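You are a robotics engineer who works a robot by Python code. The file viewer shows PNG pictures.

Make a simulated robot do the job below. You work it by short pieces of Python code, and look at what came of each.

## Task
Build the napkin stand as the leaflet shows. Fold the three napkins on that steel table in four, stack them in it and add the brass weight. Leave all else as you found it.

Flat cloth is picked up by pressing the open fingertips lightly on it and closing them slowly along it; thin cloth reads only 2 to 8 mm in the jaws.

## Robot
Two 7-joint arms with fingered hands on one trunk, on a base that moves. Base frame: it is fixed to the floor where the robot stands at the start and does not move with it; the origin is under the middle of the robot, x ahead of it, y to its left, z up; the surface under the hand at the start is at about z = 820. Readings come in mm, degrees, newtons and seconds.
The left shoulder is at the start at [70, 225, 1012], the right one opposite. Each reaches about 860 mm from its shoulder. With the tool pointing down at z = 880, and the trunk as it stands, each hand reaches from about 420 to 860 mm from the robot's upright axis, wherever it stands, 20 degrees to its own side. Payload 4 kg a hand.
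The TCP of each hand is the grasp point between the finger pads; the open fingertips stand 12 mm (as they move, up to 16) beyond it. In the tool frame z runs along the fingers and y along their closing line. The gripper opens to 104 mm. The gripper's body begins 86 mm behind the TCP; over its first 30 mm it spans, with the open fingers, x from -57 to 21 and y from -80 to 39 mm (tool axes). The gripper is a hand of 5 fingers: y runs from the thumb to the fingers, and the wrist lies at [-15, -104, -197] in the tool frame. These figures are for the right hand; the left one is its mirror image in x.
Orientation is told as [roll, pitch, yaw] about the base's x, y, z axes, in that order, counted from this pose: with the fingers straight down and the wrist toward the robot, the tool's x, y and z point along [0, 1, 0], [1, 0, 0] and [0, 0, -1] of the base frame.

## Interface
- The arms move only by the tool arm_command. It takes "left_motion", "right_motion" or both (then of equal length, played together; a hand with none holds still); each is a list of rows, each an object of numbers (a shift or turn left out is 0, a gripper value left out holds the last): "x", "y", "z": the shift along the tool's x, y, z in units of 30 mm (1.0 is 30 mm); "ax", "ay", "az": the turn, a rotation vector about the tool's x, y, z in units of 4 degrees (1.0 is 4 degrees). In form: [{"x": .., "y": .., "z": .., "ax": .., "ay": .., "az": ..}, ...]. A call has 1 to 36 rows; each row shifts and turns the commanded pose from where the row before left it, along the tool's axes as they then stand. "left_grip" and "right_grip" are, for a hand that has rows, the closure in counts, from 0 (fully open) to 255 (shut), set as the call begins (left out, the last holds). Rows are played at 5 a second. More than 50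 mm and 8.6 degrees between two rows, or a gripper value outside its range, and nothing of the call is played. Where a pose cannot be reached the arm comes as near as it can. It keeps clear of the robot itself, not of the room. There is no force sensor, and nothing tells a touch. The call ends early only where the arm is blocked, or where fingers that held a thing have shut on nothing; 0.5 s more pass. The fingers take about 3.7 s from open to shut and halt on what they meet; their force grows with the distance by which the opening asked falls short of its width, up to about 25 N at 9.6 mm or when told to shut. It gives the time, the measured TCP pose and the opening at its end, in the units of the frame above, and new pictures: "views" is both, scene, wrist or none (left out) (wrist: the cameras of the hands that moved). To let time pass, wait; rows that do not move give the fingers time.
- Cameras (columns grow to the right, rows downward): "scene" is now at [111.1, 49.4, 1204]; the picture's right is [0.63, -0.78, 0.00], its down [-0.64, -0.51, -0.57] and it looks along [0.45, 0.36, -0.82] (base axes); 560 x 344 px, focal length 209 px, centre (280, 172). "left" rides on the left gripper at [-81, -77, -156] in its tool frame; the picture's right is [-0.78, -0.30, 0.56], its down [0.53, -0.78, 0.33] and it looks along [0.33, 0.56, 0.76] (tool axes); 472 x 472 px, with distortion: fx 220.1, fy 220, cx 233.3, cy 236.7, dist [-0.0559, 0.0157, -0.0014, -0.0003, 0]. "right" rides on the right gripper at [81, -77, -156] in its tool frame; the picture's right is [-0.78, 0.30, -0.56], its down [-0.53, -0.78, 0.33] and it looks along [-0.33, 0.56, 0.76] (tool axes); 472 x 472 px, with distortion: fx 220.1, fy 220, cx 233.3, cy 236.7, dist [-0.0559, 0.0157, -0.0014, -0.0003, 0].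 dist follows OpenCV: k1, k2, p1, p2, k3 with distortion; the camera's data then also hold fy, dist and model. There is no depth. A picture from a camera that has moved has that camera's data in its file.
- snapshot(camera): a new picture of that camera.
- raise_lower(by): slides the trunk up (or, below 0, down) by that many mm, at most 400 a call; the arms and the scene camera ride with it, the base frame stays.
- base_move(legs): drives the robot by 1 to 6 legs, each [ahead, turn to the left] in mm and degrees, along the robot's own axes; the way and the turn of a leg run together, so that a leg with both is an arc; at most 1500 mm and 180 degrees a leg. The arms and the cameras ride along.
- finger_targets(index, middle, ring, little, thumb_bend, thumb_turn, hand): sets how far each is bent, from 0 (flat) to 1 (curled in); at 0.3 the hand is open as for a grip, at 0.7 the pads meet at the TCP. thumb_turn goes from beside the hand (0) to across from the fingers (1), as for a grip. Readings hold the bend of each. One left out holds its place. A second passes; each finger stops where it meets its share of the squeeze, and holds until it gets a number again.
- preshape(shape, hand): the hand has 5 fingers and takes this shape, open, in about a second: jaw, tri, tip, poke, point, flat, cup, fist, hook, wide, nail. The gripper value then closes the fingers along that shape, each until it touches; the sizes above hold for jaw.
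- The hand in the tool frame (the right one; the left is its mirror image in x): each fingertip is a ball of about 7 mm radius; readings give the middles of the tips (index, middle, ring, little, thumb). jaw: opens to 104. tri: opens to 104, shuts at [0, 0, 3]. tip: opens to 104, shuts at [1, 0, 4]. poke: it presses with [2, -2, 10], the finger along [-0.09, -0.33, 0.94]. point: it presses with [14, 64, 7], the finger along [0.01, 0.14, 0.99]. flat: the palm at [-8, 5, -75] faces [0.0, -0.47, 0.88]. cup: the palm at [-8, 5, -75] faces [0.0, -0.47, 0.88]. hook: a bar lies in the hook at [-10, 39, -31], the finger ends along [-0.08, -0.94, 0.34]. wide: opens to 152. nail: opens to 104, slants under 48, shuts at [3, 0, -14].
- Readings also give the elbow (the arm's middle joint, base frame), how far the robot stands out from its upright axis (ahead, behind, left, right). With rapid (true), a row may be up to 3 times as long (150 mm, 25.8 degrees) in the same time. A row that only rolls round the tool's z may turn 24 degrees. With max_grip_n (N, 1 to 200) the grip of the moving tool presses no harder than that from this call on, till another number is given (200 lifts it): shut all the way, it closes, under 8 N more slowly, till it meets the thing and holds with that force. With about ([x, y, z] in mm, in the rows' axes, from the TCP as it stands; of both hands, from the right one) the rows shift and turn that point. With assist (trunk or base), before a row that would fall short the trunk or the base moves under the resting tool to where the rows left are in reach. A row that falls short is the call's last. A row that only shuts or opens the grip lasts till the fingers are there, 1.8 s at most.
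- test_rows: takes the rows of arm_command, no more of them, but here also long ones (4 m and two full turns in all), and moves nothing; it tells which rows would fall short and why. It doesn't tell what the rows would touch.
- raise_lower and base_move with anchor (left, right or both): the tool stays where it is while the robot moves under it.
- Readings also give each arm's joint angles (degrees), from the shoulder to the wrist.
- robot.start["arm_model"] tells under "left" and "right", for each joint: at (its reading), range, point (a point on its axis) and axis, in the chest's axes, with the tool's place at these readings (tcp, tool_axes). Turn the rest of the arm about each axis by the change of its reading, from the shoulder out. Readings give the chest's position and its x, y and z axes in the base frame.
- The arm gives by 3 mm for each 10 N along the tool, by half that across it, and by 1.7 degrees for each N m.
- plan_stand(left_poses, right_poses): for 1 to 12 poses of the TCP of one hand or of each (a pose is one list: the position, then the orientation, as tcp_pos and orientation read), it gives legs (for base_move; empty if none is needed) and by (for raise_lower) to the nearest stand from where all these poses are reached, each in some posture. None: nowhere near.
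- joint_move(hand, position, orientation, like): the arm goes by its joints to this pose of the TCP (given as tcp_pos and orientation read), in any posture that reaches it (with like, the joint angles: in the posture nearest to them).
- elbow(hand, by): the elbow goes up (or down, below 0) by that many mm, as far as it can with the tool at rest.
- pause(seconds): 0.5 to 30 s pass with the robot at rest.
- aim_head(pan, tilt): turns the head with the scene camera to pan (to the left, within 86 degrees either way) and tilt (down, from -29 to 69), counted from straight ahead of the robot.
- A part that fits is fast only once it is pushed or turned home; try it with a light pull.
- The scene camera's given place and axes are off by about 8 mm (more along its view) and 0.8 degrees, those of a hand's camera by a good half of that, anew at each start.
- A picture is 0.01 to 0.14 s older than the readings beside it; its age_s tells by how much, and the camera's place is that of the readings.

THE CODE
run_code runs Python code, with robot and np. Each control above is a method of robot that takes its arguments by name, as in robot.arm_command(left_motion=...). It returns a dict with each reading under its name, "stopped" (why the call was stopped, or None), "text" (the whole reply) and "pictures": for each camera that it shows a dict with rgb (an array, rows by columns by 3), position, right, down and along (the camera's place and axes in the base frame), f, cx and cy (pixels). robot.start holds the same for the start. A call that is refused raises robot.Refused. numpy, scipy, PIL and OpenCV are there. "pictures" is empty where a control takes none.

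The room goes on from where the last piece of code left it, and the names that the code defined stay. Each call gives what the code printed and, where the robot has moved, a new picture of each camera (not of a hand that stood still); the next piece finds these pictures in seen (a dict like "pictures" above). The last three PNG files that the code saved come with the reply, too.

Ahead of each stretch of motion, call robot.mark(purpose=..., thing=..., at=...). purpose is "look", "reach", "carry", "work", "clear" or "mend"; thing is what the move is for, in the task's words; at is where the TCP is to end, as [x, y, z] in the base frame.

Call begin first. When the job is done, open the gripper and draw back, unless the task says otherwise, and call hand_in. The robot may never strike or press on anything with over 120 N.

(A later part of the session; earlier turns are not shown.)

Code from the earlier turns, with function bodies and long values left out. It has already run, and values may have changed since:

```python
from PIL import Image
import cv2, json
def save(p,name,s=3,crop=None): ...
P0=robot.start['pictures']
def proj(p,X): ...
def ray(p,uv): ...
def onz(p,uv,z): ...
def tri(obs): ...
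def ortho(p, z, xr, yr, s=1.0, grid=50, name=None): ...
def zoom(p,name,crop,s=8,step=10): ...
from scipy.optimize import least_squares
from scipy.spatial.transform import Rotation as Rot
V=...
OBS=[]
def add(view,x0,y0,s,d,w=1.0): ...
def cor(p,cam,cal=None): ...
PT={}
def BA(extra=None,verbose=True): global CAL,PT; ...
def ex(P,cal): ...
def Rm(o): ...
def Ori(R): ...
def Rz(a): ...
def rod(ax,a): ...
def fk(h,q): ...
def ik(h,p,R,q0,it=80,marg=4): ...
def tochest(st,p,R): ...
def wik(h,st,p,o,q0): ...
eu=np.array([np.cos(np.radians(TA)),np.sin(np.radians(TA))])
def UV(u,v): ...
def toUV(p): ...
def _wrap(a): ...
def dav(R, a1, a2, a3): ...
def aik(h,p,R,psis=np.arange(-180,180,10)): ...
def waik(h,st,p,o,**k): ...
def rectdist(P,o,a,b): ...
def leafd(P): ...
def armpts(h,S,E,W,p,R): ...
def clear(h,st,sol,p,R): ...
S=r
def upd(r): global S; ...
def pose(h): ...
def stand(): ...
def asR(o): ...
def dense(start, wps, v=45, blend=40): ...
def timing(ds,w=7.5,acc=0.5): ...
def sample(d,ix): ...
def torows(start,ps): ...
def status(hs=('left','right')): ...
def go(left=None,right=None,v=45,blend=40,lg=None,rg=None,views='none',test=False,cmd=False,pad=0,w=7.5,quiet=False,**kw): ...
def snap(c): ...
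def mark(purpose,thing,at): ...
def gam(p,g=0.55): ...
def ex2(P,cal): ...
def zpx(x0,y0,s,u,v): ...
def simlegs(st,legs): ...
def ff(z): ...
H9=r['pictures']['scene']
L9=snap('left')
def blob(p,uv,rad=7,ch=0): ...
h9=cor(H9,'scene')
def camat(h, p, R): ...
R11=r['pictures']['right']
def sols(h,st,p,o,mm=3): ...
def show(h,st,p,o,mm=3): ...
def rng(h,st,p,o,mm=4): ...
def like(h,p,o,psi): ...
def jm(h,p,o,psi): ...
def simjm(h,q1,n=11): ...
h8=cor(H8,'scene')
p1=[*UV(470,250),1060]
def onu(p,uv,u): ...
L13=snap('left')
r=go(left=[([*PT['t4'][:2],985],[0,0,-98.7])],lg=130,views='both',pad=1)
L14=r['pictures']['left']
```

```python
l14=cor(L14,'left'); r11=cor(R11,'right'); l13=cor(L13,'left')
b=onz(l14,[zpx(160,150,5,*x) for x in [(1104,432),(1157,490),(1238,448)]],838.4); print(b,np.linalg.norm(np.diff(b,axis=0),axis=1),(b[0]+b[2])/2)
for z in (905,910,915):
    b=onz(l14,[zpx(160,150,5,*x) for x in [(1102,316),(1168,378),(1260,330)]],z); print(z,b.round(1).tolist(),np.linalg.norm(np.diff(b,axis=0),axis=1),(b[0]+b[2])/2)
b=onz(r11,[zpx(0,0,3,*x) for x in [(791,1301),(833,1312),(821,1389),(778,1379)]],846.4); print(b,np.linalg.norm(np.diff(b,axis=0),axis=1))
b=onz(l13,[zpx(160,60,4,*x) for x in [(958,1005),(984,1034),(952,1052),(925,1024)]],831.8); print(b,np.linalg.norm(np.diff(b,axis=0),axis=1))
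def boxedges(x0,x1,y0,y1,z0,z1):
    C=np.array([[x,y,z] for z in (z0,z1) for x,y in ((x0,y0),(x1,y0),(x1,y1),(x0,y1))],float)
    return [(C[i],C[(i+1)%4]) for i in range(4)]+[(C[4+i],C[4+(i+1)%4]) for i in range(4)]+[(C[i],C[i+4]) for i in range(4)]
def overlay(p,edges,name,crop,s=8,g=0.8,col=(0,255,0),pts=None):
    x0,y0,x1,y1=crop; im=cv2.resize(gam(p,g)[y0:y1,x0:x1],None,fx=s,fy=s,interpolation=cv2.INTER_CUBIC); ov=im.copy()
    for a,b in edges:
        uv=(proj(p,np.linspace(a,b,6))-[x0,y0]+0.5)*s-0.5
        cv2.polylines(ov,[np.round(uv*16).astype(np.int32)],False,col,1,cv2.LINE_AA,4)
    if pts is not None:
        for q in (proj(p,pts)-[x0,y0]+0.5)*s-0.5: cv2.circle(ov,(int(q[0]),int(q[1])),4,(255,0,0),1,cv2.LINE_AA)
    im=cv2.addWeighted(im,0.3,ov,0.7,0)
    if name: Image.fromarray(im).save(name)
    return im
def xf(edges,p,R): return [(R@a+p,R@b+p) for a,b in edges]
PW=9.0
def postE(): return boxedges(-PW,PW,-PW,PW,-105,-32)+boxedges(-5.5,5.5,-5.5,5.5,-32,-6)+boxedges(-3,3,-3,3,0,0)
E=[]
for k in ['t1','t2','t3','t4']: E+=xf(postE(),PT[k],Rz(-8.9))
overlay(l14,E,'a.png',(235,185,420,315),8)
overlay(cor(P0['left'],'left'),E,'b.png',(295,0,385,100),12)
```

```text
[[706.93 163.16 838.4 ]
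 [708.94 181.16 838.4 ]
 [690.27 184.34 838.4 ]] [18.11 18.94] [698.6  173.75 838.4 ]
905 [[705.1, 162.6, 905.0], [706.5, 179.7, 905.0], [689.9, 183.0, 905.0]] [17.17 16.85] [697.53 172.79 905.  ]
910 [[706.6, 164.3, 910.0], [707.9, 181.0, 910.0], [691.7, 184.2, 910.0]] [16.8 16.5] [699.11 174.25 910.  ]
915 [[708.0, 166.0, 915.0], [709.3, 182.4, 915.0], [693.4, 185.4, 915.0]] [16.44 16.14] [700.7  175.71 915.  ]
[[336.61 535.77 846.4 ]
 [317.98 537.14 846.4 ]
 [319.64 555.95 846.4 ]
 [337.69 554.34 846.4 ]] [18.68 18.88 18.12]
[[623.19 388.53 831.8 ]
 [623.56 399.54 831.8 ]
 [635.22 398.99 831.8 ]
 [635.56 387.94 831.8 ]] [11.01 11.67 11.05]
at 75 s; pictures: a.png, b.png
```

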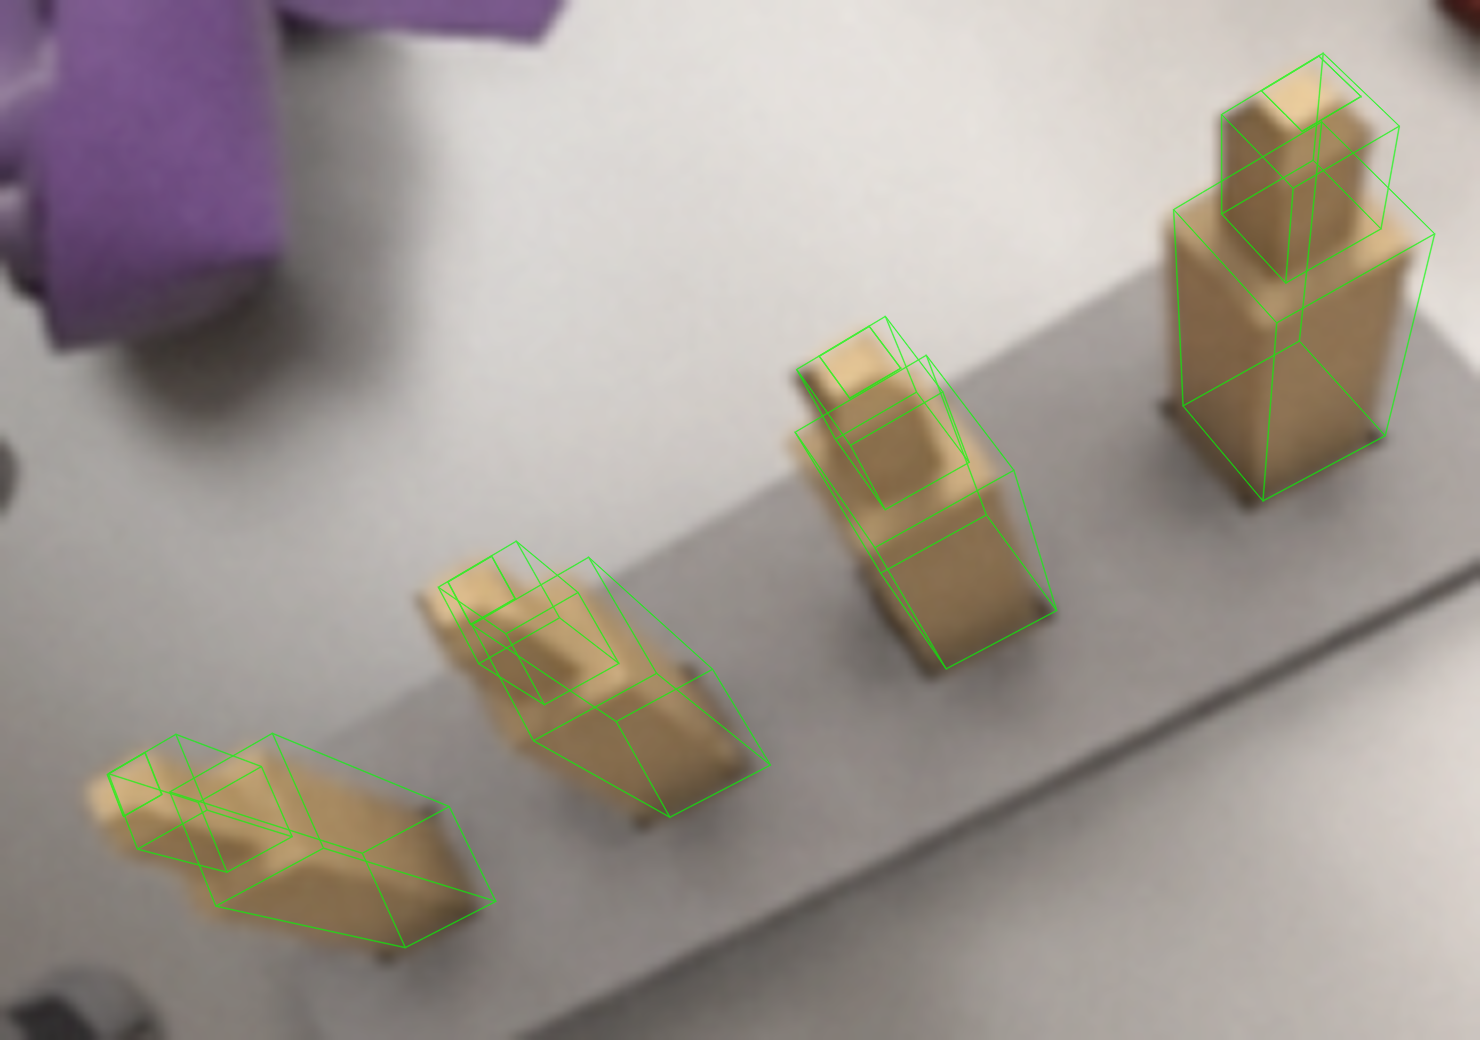

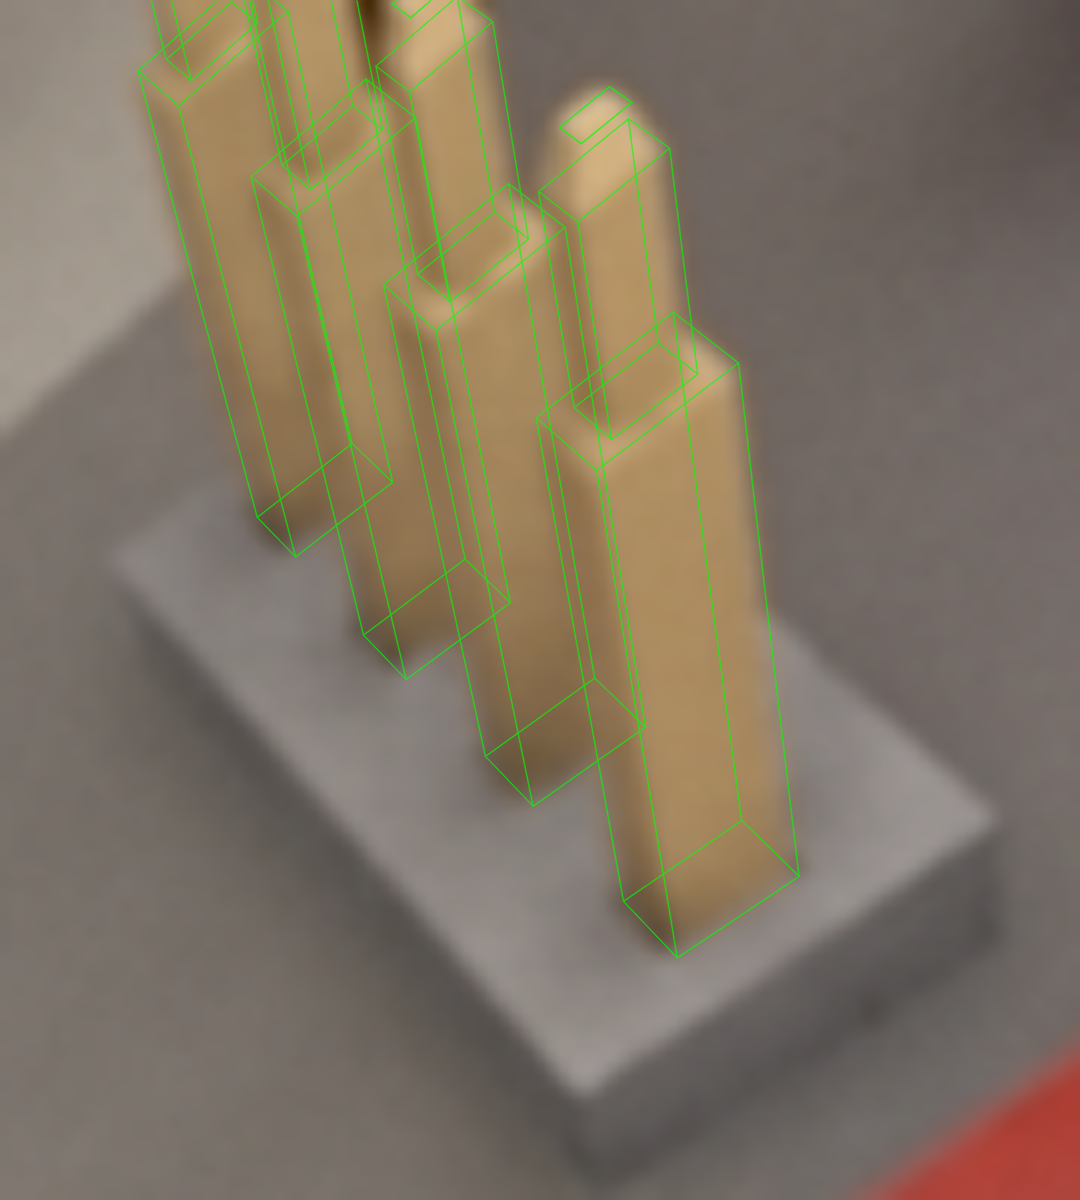

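```python
pp=np.array([845.2,151.3])
mark('reach','wooden post',[*pp,897])
r=go(left=[([*pp,945],[0,0,-98.9],25),([*pp,897],None,18)],lg=165)
r=upd(robot.arm_command(left_motion=[{'x':0}]*2,left_grip=255,max_grip_n=10,views='wrist')); status(['left']); print(S['left_fingertips'])
L15=r['pictures']['left']
mark('carry','wooden post',[*PT['hBR'][:2],935])
r=go(left=[([*pp,925],[0,0,-98.9],12),([*pp,950],None,20)],views='wrist',pad=1); print(S['left_fingertips'])
L16=r['pictures']['left']
a=zoom(gam(L15,0.8),None,(190,220,330,340),6); b=zoom(gam(L16,0.8),None,(190,220,330,340),6); Image.fromarray(np.hstack([a,b])).save('a.png')
```

```text
left [844.9, 150.8, 896.7] [-0.3, -0.2, -99.1] w 35.1 q [ 47.  31. -14.  42.  43. -53. -19.] E [836.0, 559.0, 1118.0]
stand [ 490.1  900.   -97.7 1300.7] t 76.9 stopped None
  err left [-0.3 -0.5 -0.3] [-0.2  0.3 -0.2]
left [844.8, 150.9, 896.8] [-0.3, -0.2, -99.2] w 10.8 q [ 46.  31. -14.  42.  43. -53. -19.] E [836.0, 559.0, 1118.0]
stand [ 490.2  899.9  -97.7 1300.7] t 78.8 stopped None
[[-8.3, 6.6, 2.5], [9.2, 13.6, 4.4], [25.4, -6.3, -62.3], [36.4, -7.1, -67.0], [0.4, -11.7, 1.6]]
left [844.6, 151.2, 950.7] [0.2, 0.0, -99.2] w 11.3 q [ 47.  33. -15.  51.  41. -61. -14.] E [850.0, 561.0, 1126.0]
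stand [ 490.2  900.   -97.7 1300.7] t 80.2 stopped None
  err left [-0.6 -0.1  0.7] [-0.  -0.2 -0.3]
[[-8.3, 6.6, 2.5], [10.4, 13.8, 4.3], [25.2, -4.2, -65.9], [36.9, -6.2, -70.9], [-2.2, -11.4, 2.5]]
at 81 s; pictures: scene, left, a.png
```

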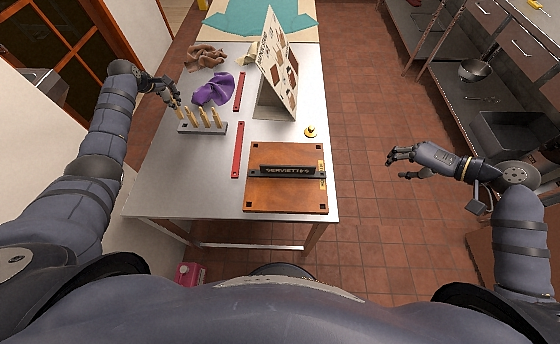

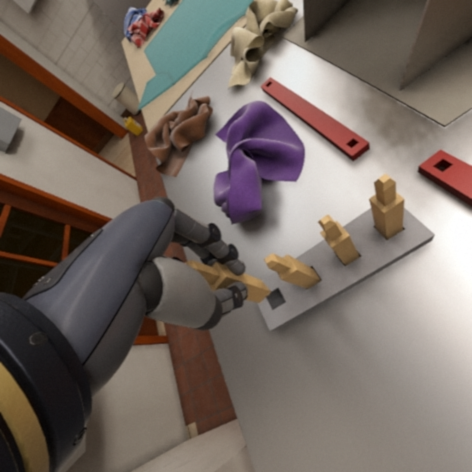

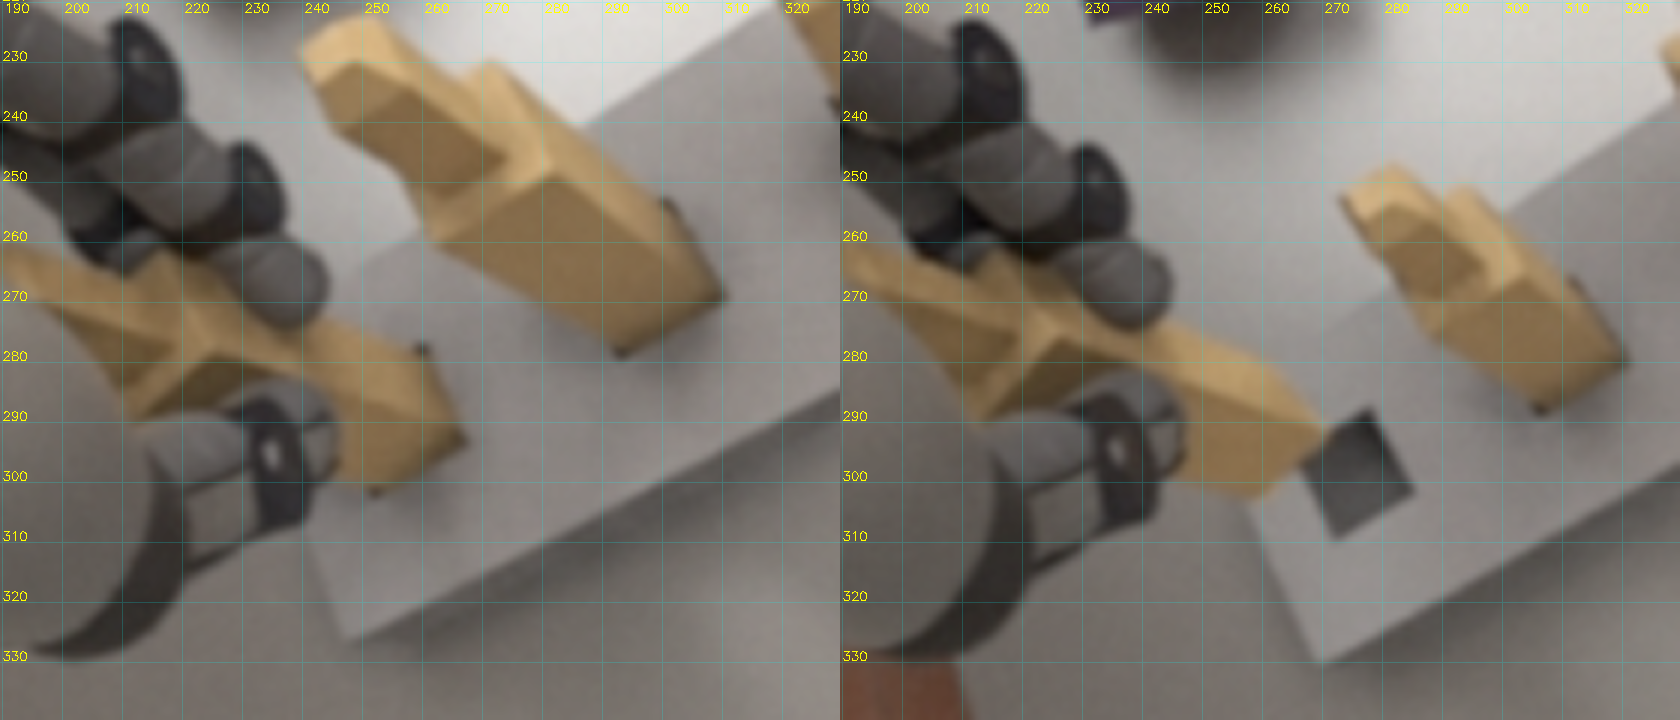

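```python
hp=PT['hBR'][:2]
r=go(left=[([*(pp+[5,60]),975],[0,0,-98]),([*hp,965],[0,0,-94.7]),([*hp,935],None,18)],views='both',pad=2); print(S['left_fingertips'])
L17=r['pictures']['left']; H17=r['pictures']['scene']; R17=snap('right')
def cropat(p,X,w,h=None):
    h=h or w; u,v=proj(p,X)[0]; H,W=p['rgb'].shape[:2]
    x0=int(np.clip(u-w/2,0,W-w)); y0=int(np.clip(v-h/2,0,H-h)); return (x0,y0,x0+w,y0+h)
PW=8.5
def postE(): return boxedges(-PW,PW,-PW,PW,-118,-33)+boxedges(-5,5,-5,5,-33,-6)+boxedges(-3,3,-3,3,0,0)+boxedges(-6,6,-6,6,-123.5,-123.5)
def holeE(k,w=9.3): return xf(boxedges(-w,w,-w,w,0,0)[:4],PT[k],Rz(-4.7))
def tri3(E,X,name='a.png',pics=None,g=0.8):
    ims=[]
    for p,w in zip(pics,(110,80,60)):
        ims.append(cv2.resize(overlay(p,E,None,cropat(p,X,w),s=int(np.ceil(800/w)),g=g),(800,800),interpolation=cv2.INTER_AREA))
    Image.fromarray(np.hstack(ims[:2])).save(name); 
    if len(ims)>2: Image.fromarray(ims[2]).save('c.png')
p,R=pose('left'); tip=p+[0,0,943.2-896.8]
pics=[cor(L17,'left'),cor(R17,'right'),cor(H17,'scene')]
tri3([],p-[0,0,30],'b.png',pics)
tri3(xf(postE(),tip,Rz(-4.7))+holeE('hBR'),p-[0,0,30],'a.png',pics)
```

```text
left [549.9, 280.8, 934.6] [0.0, 0.3, -94.5] w 10.0 q [ 30.  15. -30.  93.   8. -81.  33.] E [756.0, 614.0, 1033.0]
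stand [ 489.6  900.1  -97.7 1300.7] t 85.2 stopped None
  err left [-1.1 -1.2 -0.4] [ 0.3 -0.   0.2]
[[-8.1, 5.2, 3.8], [10.4, 13.8, 4.3], [25.2, -4.0, -65.1], [36.4, -6.0, -70.5], [-0.3, -13.4, 2.1]]
at 85 s; pictures: scene, left, b.png, a.png, c.png
```

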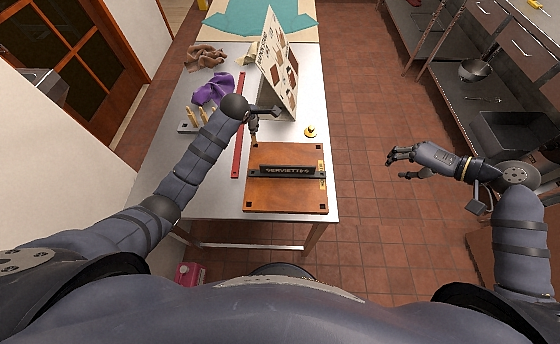

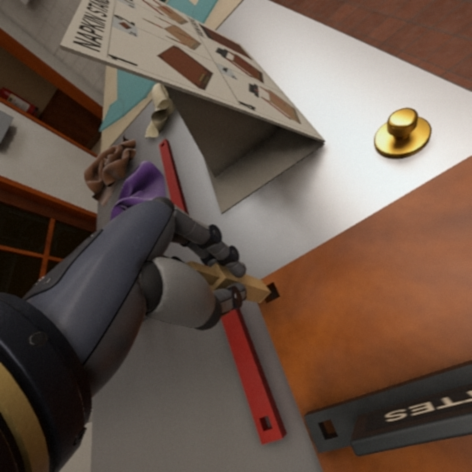

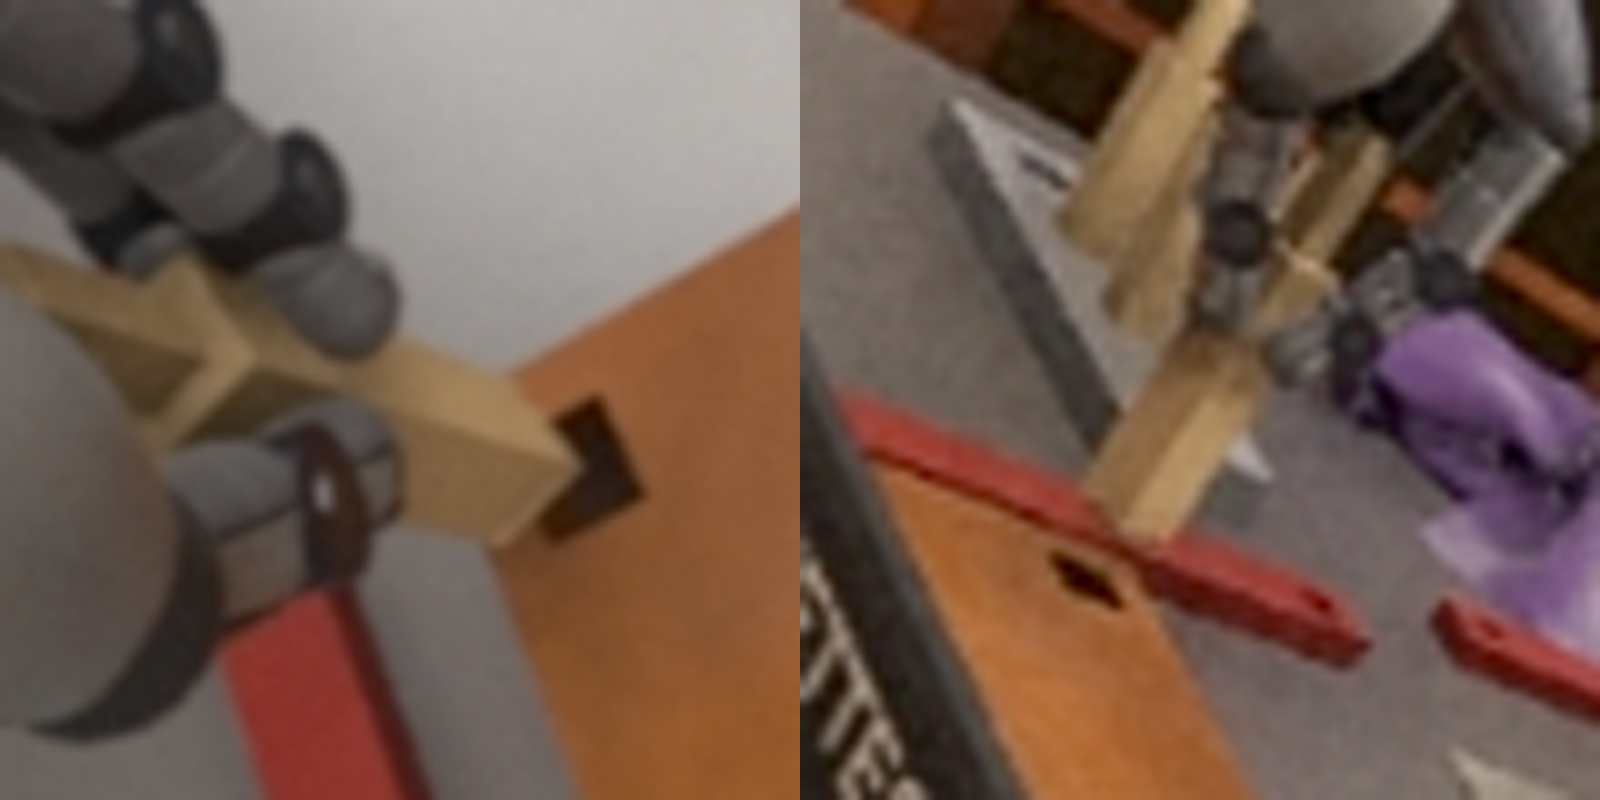

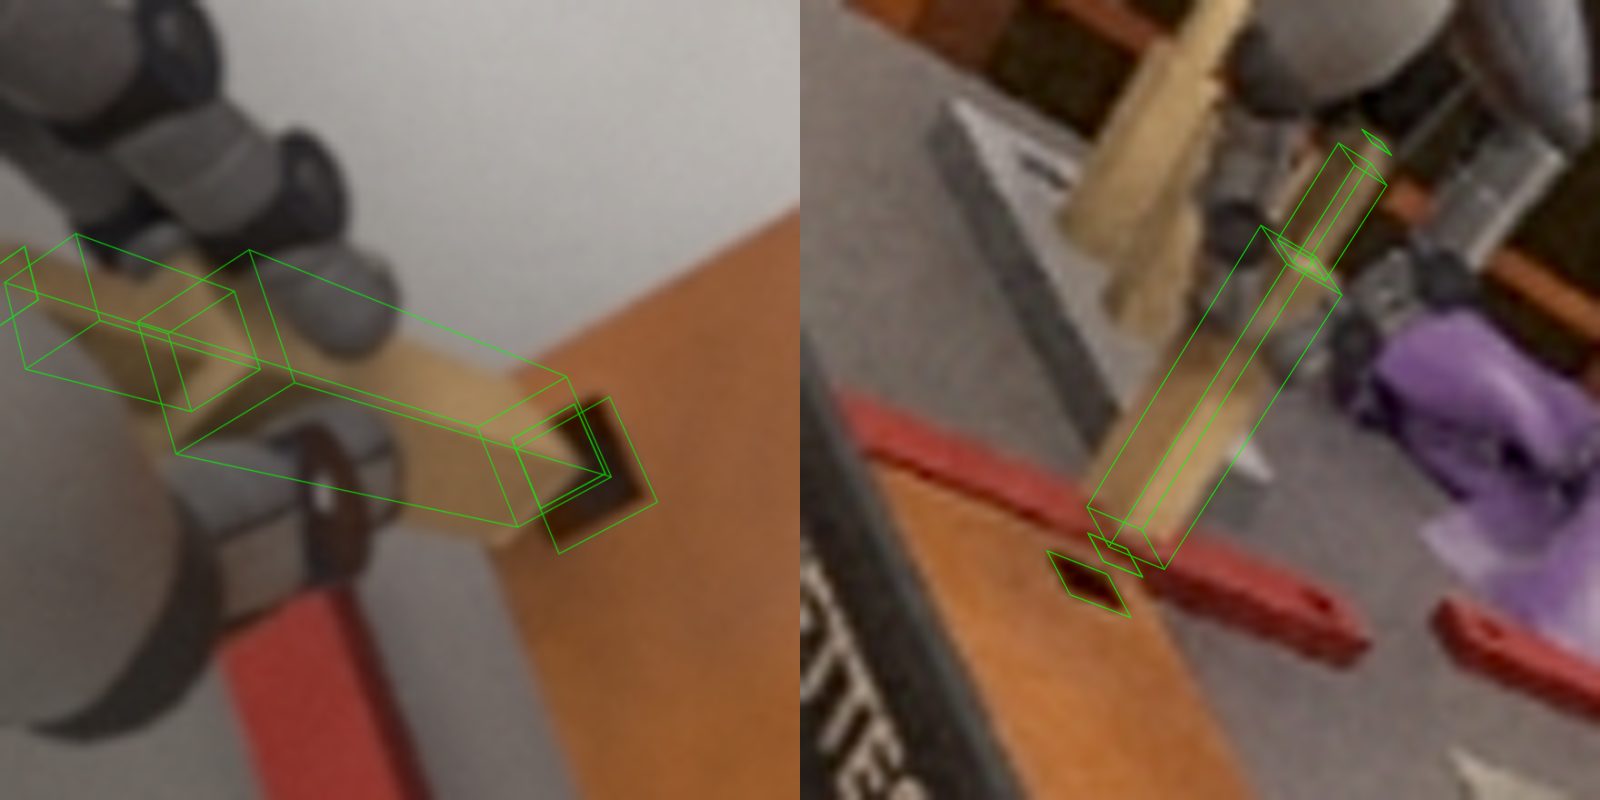

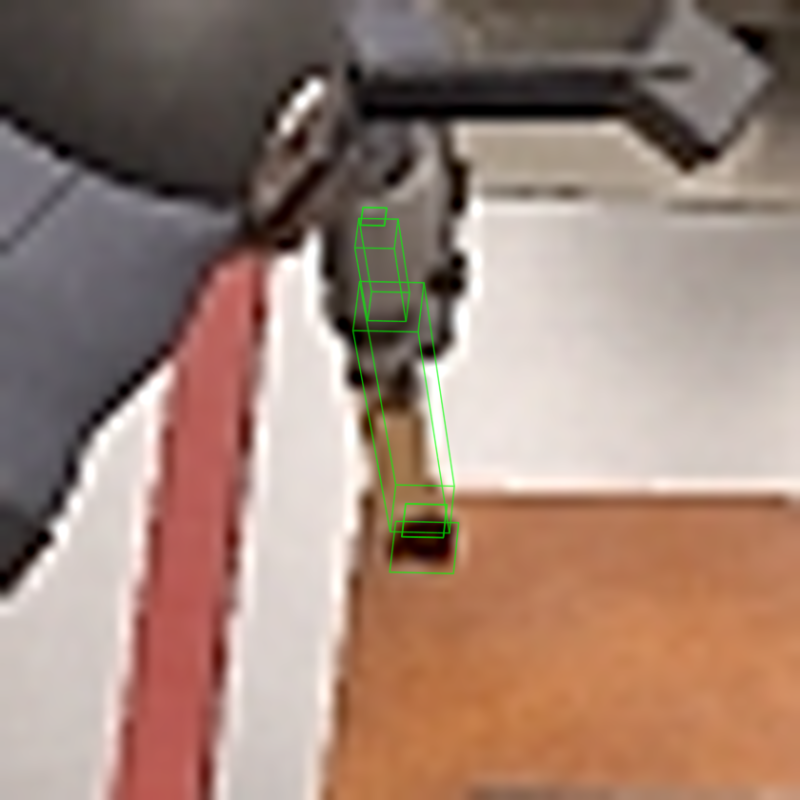

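```python
from scipy import ndimage as ndi
def boxvis(x0,x1,y0,y1,z0,z1,p,R,cpos):
    c=R.T@(cpos-p); vis={('x',0):c[0]<x0,('x',1):c[0]>x1,('y',0):c[1]<y0,('y',1):c[1]>y1,('z',0):c[2]<z0,('z',1):c[2]>z1}
    X=(x0,x1);Y=(y0,y1);Z=(z0,z1);E=[]
    for i in (0,1):
        for j in (0,1):
            if vis['x',i] or vis['y',j]: E.append((np.array([X[i],Y[j],z0]),np.array([X[i],Y[j],z1])))
            if vis['x',i] or vis['z',j]: E.append((np.array([X[i],y0,Z[j]]),np.array([X[i],y1,Z[j]])))
            if vis['y',i] or vis['z',j]: E.append((np.array([x0,Y[i],Z[j]]),np.array([x1,Y[i],Z[j]])))
    return E
def edgemeas(pic,E,p,R,srch,keep=None,step=2.0,thr=3.0):
    im=pic.get('_g')
    if im is None: im=pic['_g']=ndi.gaussian_filter((255*(pic['rgb']/255.)**0.8),(0.6,0.6,0))
    Xs=[];Ms=[];Ns=[];Ws=[]; ts=np.arange(-srch-1,srch+1.01,0.25); H,W=im.shape[:2]
    for a,b in E:
        A,B=proj(pic,[R@a+p,R@b+p]); L=np.linalg.norm(B-A)
        if L<3 or L>900: continue
        n=max(1,int(L/step))
        for f in (np.arange(n)+0.5)/n*(1-2/L)+1/L:
            X=a+(b-a)*f; u,u2=proj(pic,[R@X+p,R@(X+(b-a)*0.01)+p]); t=(u2-u)/np.linalg.norm(u2-u); nn=np.array([-t[1],t[0]])
            if not(3<u[0]<W-4 and 3<u[1]<H-4): continue
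            if keep is not None and not keep(X,u): continue
            pr=0
            for o in (-0.8,0,0.8):
                q=u+ts[:,None]*nn+o*t; pr=pr+np.stack([ndi.map_coordinates(im[...,c],[q[:,1],q[:,0]],order=1,mode='nearest') for c in range(3)],1)/3
            g=np.linalg.norm(pr[8:]-pr[:-8],axis=1)/2; tt=ts[4:-4]
            pk=[i for i in range(1,len(g)-1) if g[i]>=g[i-1] and g[i]>g[i+1] and g[i]>thr]
            if not pk: continue
            i=max(pk,key=lambda i:np.sqrt(g[i])*np.exp(-tt[i]**2/(2*srch**2)))
            lo=max(0,i-3);hi=min(len(g),i+4); w=np.maximum(g[lo:hi]-0.75*g[i],0); t0=(tt[lo:hi]*w).sum()/w.sum()
            Xs.append(X);Ms.append(u+t0*nn);Ns.append(nn);Ws.append(min(1,g[i]/8))
    return np.array(Xs).reshape(-1,3),np.array(Ms).reshape(-1,2),np.array(Ns).reshape(-1,2),np.array(Ws)
def fitobj(pics,Efn,p0,R0,sig=(4,4,1,4,4,6),srchs=(4,3,2,1.5,1.2),keep=None,init=None):
    x=np.zeros(6) if init is None else np.array(init,float); sig=np.array(sig,float)
    PR=lambda x:(p0+x[:3],Rot.from_rotvec(np.radians(x[3:])).as_matrix()@R0)
    for sr in srchs:
        p,R=PR(x); M=[edgemeas(pc,Efn(p,R,pc['position']),p,R,sr*(1 if np.linalg.norm(pc['position']-p)<330 else 0.65),(lambda X,u,pc=pc:keep(pc,X,u)) if keep else None) for pc in pics]
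        def f(x):
            p,R=PR(x); return np.concatenate([((proj(pc,m[0]@R.T+p)-m[1])*m[2]).sum(1)*m[3]/0.5 for pc,m in zip(pics,M) if len(m[0])]+[x/sig])
        s=least_squares(f,x,loss='cauchy',f_scale=1.5); x=s.x
    return (*PR(x),x,[len(m[0]) for m in M],np.median(np.abs(s.fun))*0.5)
def shiftpic(pic,E,keep=None,srchs=(3,2,1.2)):
    # shift the principal point so that known edges E (world) match
    q=dict(pic)
    for sr in srchs:
        X,M,N,W=edgemeas(q,E,np.zeros(3),np.eye(3),sr,keep,step=1.5,thr=5); q['_g']=q.get('_g')
        if len(X)<4: break
        e=((M-proj(q,X))*N).sum(1)
        d=least_squares(lambda d:np.concatenate([(N@d-e)*W/0.5,d/2.0]),[0,0],loss='cauchy').x
        q['cx']+=d[0]; q['cy']+=d[1]
    return q,np.array([q['cx']-pic['cx'],q['cy']-pic['cy']])
def boardE():
    c=np.mean([PT[k] for k in ['hFL','hFR','hBL','hBR']],0); return xf(boxedges(-142.3,142.3,-142.3,142.3,0,0)[:4],c,Rz(-4.75))
def postvis(p,R,c): return boxvis(-PW,PW,-PW,PW,-PL,-33,p,R,c)+[e for e in boxvis(-5,5,-5,5,-33,-6,p,R,c) if abs(e[0][2]-e[1][2])>1]
PL=116
def pkeep(pc,X,u):
    im=pc['rgb'].astype(float)+1; i,j=int(round(u[1])),int(round(u[0])); w=im[i-2:i+3,j-2:j+3]
    a=np.log(w[...,0]/w[...,1]); b=np.log(w[...,1]/w[...,2])
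    return ((abs(a-0.27)<0.13)&(b>0.3)).sum()>=2 and not(-72<X[2]<-38)
def measpost(k,pics,tip,init=None):
    ps=[]
    for pc in pics:
        q,d=shiftpic(pc,holeE(k)+[e for e in boardE()],keep=lambda X,u:np.linalg.norm(X-PT[k])<70 and (pc['position'][2]>1300 or np.linalg.norm(pc['position']-PT[k])>330 or (X[:2]-PT[k][:2])@eu<0 or np.linalg.norm(X-PT[k])>38)); ps.append(q); print('shift',d)
    mid=np.array([0,0,-50.])
    Ef=lambda p,R,c:[(a-mid,b-mid) for a,b in postvis(p-R@mid,R,c)]
    p,R,x,n,res=fitobj(ps,Ef,tip+mid,Rz(-4.7),keep=lambda pc,X,u:pkeep(pc,X+mid,u),init=init)
    p=p-R@mid; bot=p+R@np.array([0,0,-PL]); print('fit',x,n,round(res,2),'bottom-hole',bot-PT[k])
    tri3(xf(postE(),p,R)+holeE(k),p-[0,0,76],'a.png',ps)
    return p,R,bot
def postE(): return boxedges(-PW,PW,-PW,PW,-PL,-33)+boxedges(-5,5,-5,5,-33,-6)
pf,Rf,bot=measpost('hBR',pics,tip,init=[4,0,0,0,0,0])
l14=cor(L14,'left'); tp=np.array([844.8,154.1,984.8]); tR=Rm([0.2,0.3,-98.6])
print(proj(l14,[tp+tR@np.array(f) for f in [(-8.6,32.5,4.2),(7.9,32.2,4.0)]]))
```

```text
shift [-0.88 -0.84]
shift [0.18 0.18]
shift [-0.08 -0.44]
fit [ 3.74  0.22  1.73  1.46  0.23 13.58] [93, 49, 9] 0.22 bottom-hole [ 2.15  0.67 20.25]
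[[228.28 244.71]
 [215.13 253.86]]
at 85 s; pictures: a.png, c.png
```

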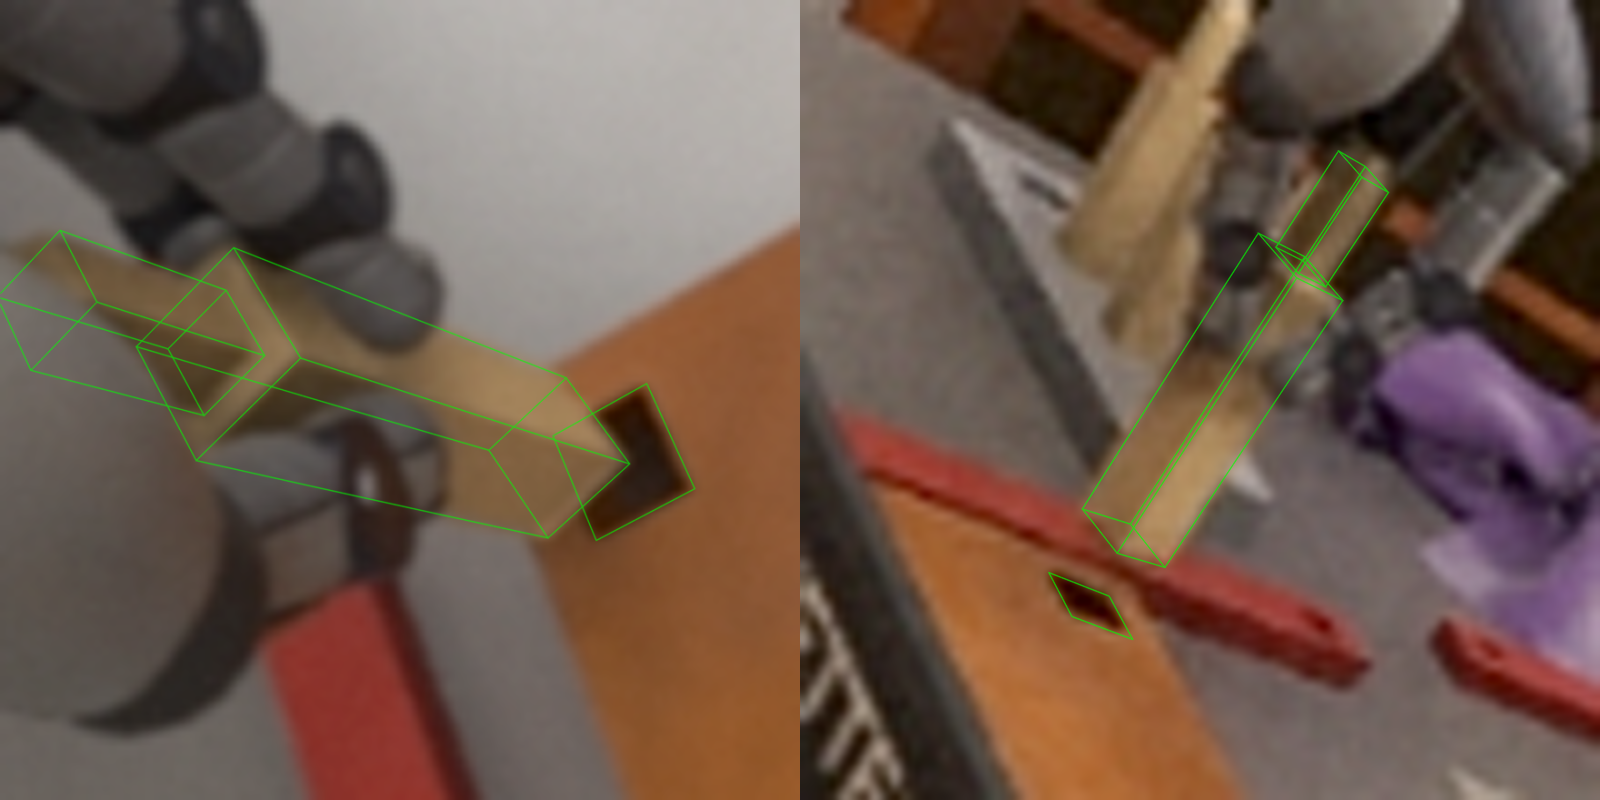

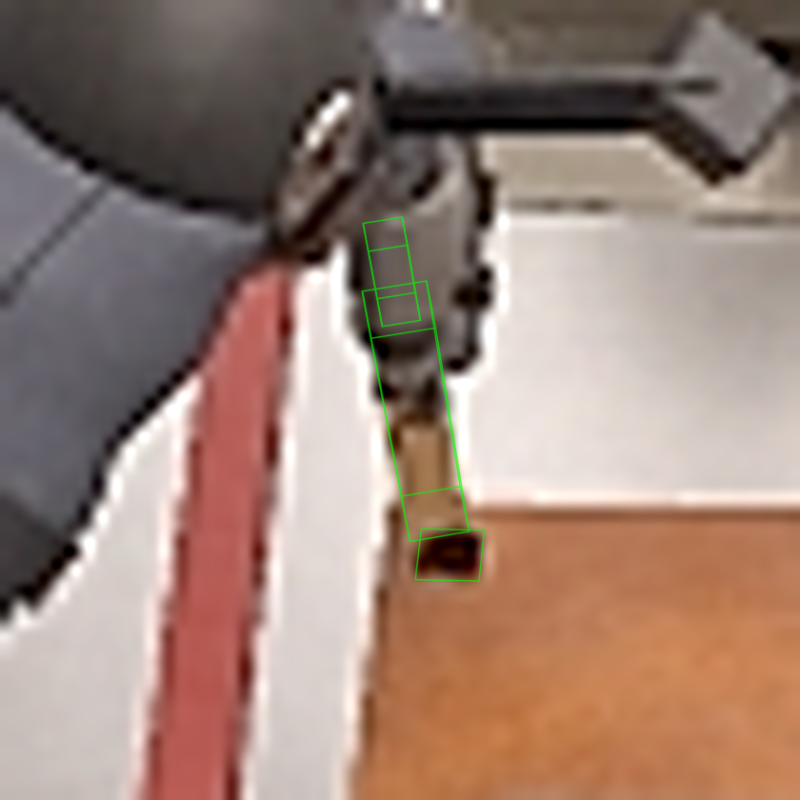

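```python
def handfor(h,pobj,Robj,ptgt,Rtgt):
    p,R=pose(h); D=Rtgt@Robj.T; return ptgt+D@(p-pobj),D@R
def tiptgt(k,above): return PT[k]+[0,0,PL+above]
hp_,hR_=handfor('left',pf,Rf,tiptgt('hBR',11),Rz(-4.7))
mark('carry','wooden post',hp_-[0,0,35])
r=go(left=[(hp_,hR_,10)],views='both',pad=2,w=5); print(S['left_fingertips'])
def pics3(r): return [cor(r['pictures']['left'],'left'),cor(snap('right'),'right'),cor(r['pictures']['scene'],'scene')]
pf,Rf,bot=measpost('hBR',pics3(r),tiptgt('hBR',11))
```

```text
left [547.6, 282.7, 925.3] [0.4, -1.3, -108.1] w 10.0 q [ 30.  19. -31.  93.  18. -73.  21.] E [778.0, 618.0, 1035.0]
stand [ 490.   900.   -97.7 1300.7] t 86.5 stopped None
  err left [ 0.3  0.  -0. ] [-0.2  0.2 -0. ]
[[-8.1, 5.2, 3.8], [10.4, 13.8, 4.3], [25.2, -4.0, -65.1], [36.4, -6.0, -70.5], [-0.3, -13.4, 2.1]]
shift [-1.16 -0.14]
shift [0.24 0.26]
shift [-0.05 -0.43]
fit [-0.86  0.92  1.81 -0.51 -0.1  -0.31] [94, 42, 14] 0.21 bottom-hole [-0.75  0.33 12.81]
at 87 s; pictures: scene, left, a.png, c.png
```

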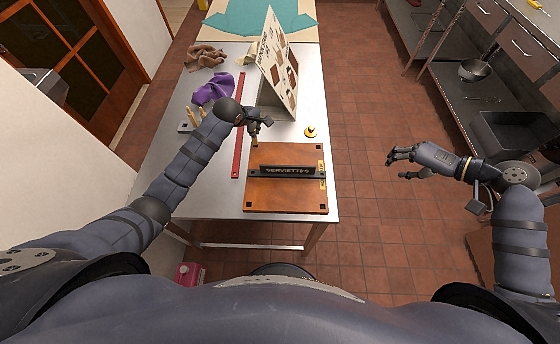

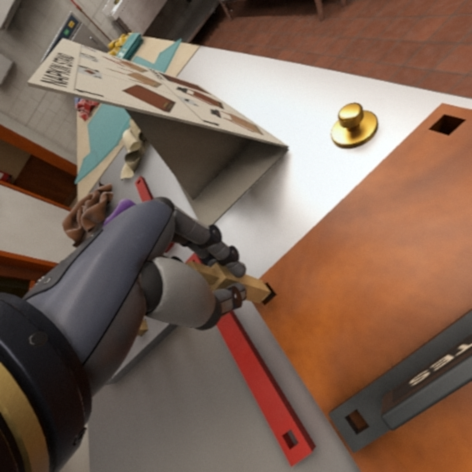

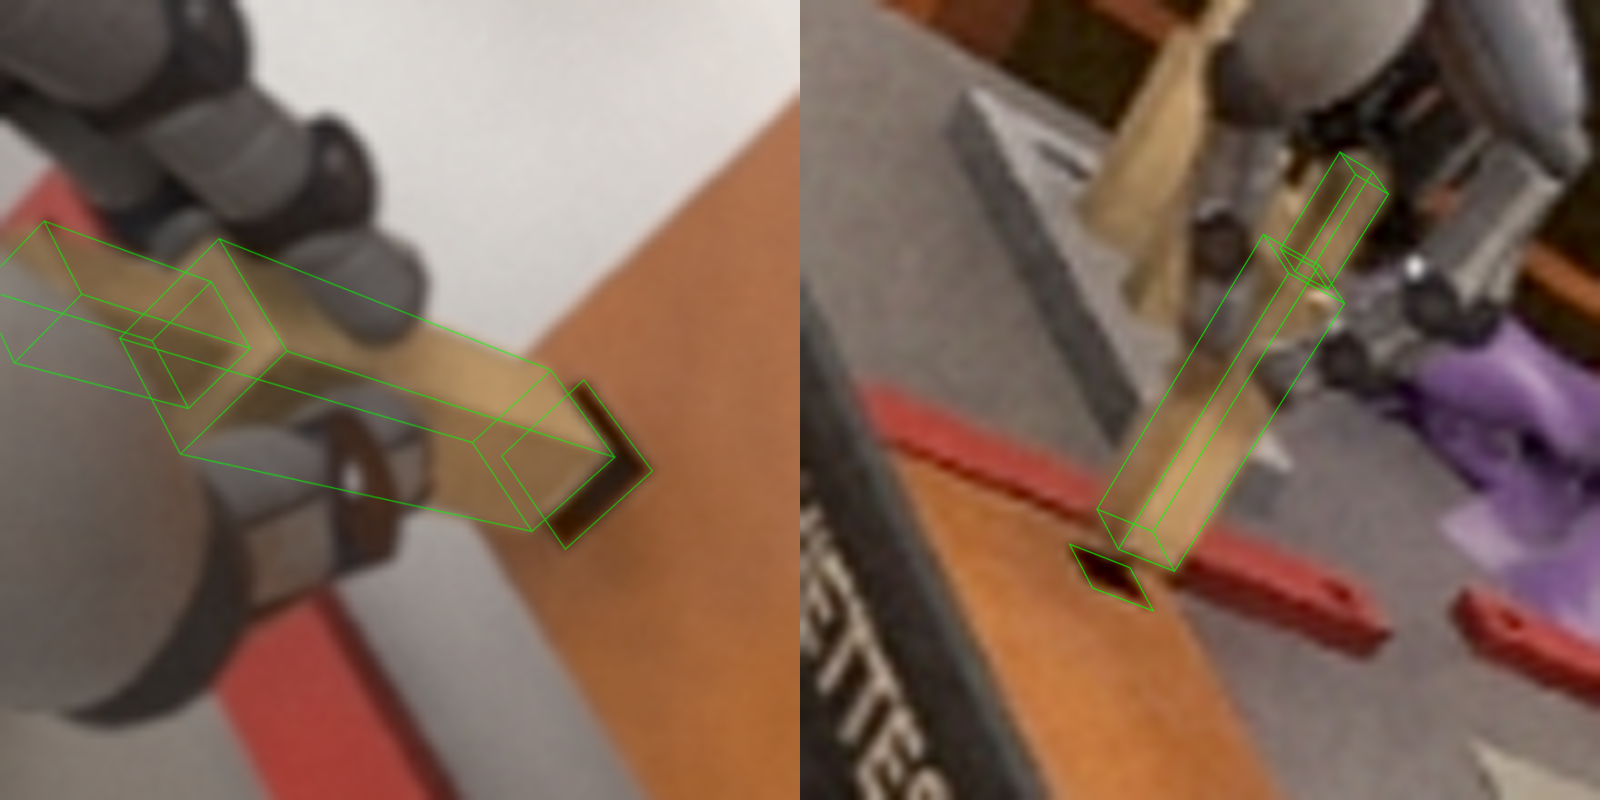

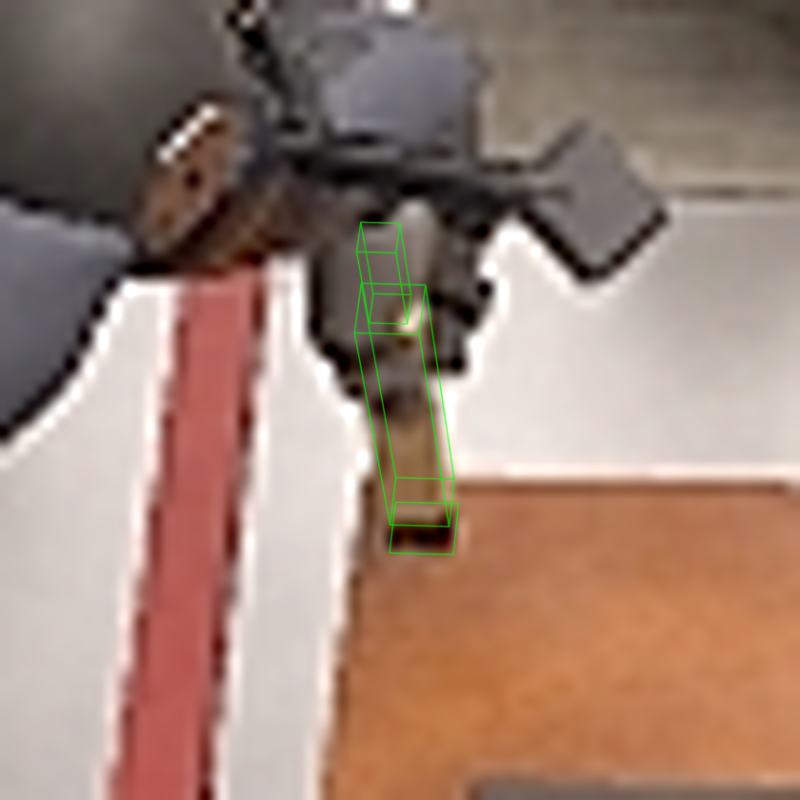

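```python
p,R=pose('left'); p=p+[0.5,-0.3,0]
off=pf-pose('left')[0]
mark('work','wooden post',p-[0,0,32])
r=go(left=[(p-[0,0,32],R,5)],views='both',pad=2); print(S['left_fingertips'])
def depth(k,r,tip0,name='a.png'):
    ps=[shiftpic(pc,boardE(),keep=lambda X,u:np.linalg.norm(X-PT[k])<90)[0] for pc in pics3(r)]
    Ef=lambda p,R,c:[e for e in boxvis(-PW,PW,-PW,PW,-90,-33,p,R,c) if max(e[0][2],e[1][2])>-80]+[e for e in boxvis(-5,5,-5,5,-33,-6,p,R,c) if abs(e[0][2]-e[1][2])>1]
    p,R,x,n,res=fitobj(ps,Ef,np.array([*PT[k][:2],tip0]),Rz(-4.7),sig=(1,1,6,1,1,3),keep=pkeep)
    print('tip',p,x,n,res); tri3(xf(postE(),p,R)+holeE(k),p-[0,0,60],name,ps); return p
depth('hBR',r,pose('left')[0][2]+off[2])
```

```text
left [547.4, 282.3, 896.8] [0.4, -1.5, -108.0] w 10.8 q [ 28.  18. -31.  90.  16. -69.  21.] E [776.0, 626.0, 1029.0]
stand [ 489.9  900.9  -97.7 1300.7] t 88.6 stopped None
  err left [-0.7 -0.1  3.5] [-0.2  0.1  0.1]
[[-8.5, 4.0, 3.1], [8.9, 13.4, 3.1], [25.2, -4.0, -65.1], [36.4, -6.0, -70.5], [-0.3, -13.4, 2.1]]
tip [551.47 281.2  946.14] [ 0.44 -0.79 -0.67  0.57  0.04 -1.95] [59, 24, 3] 0.23724475742140388
at 89 s; pictures: scene, left, a.png, c.png
```

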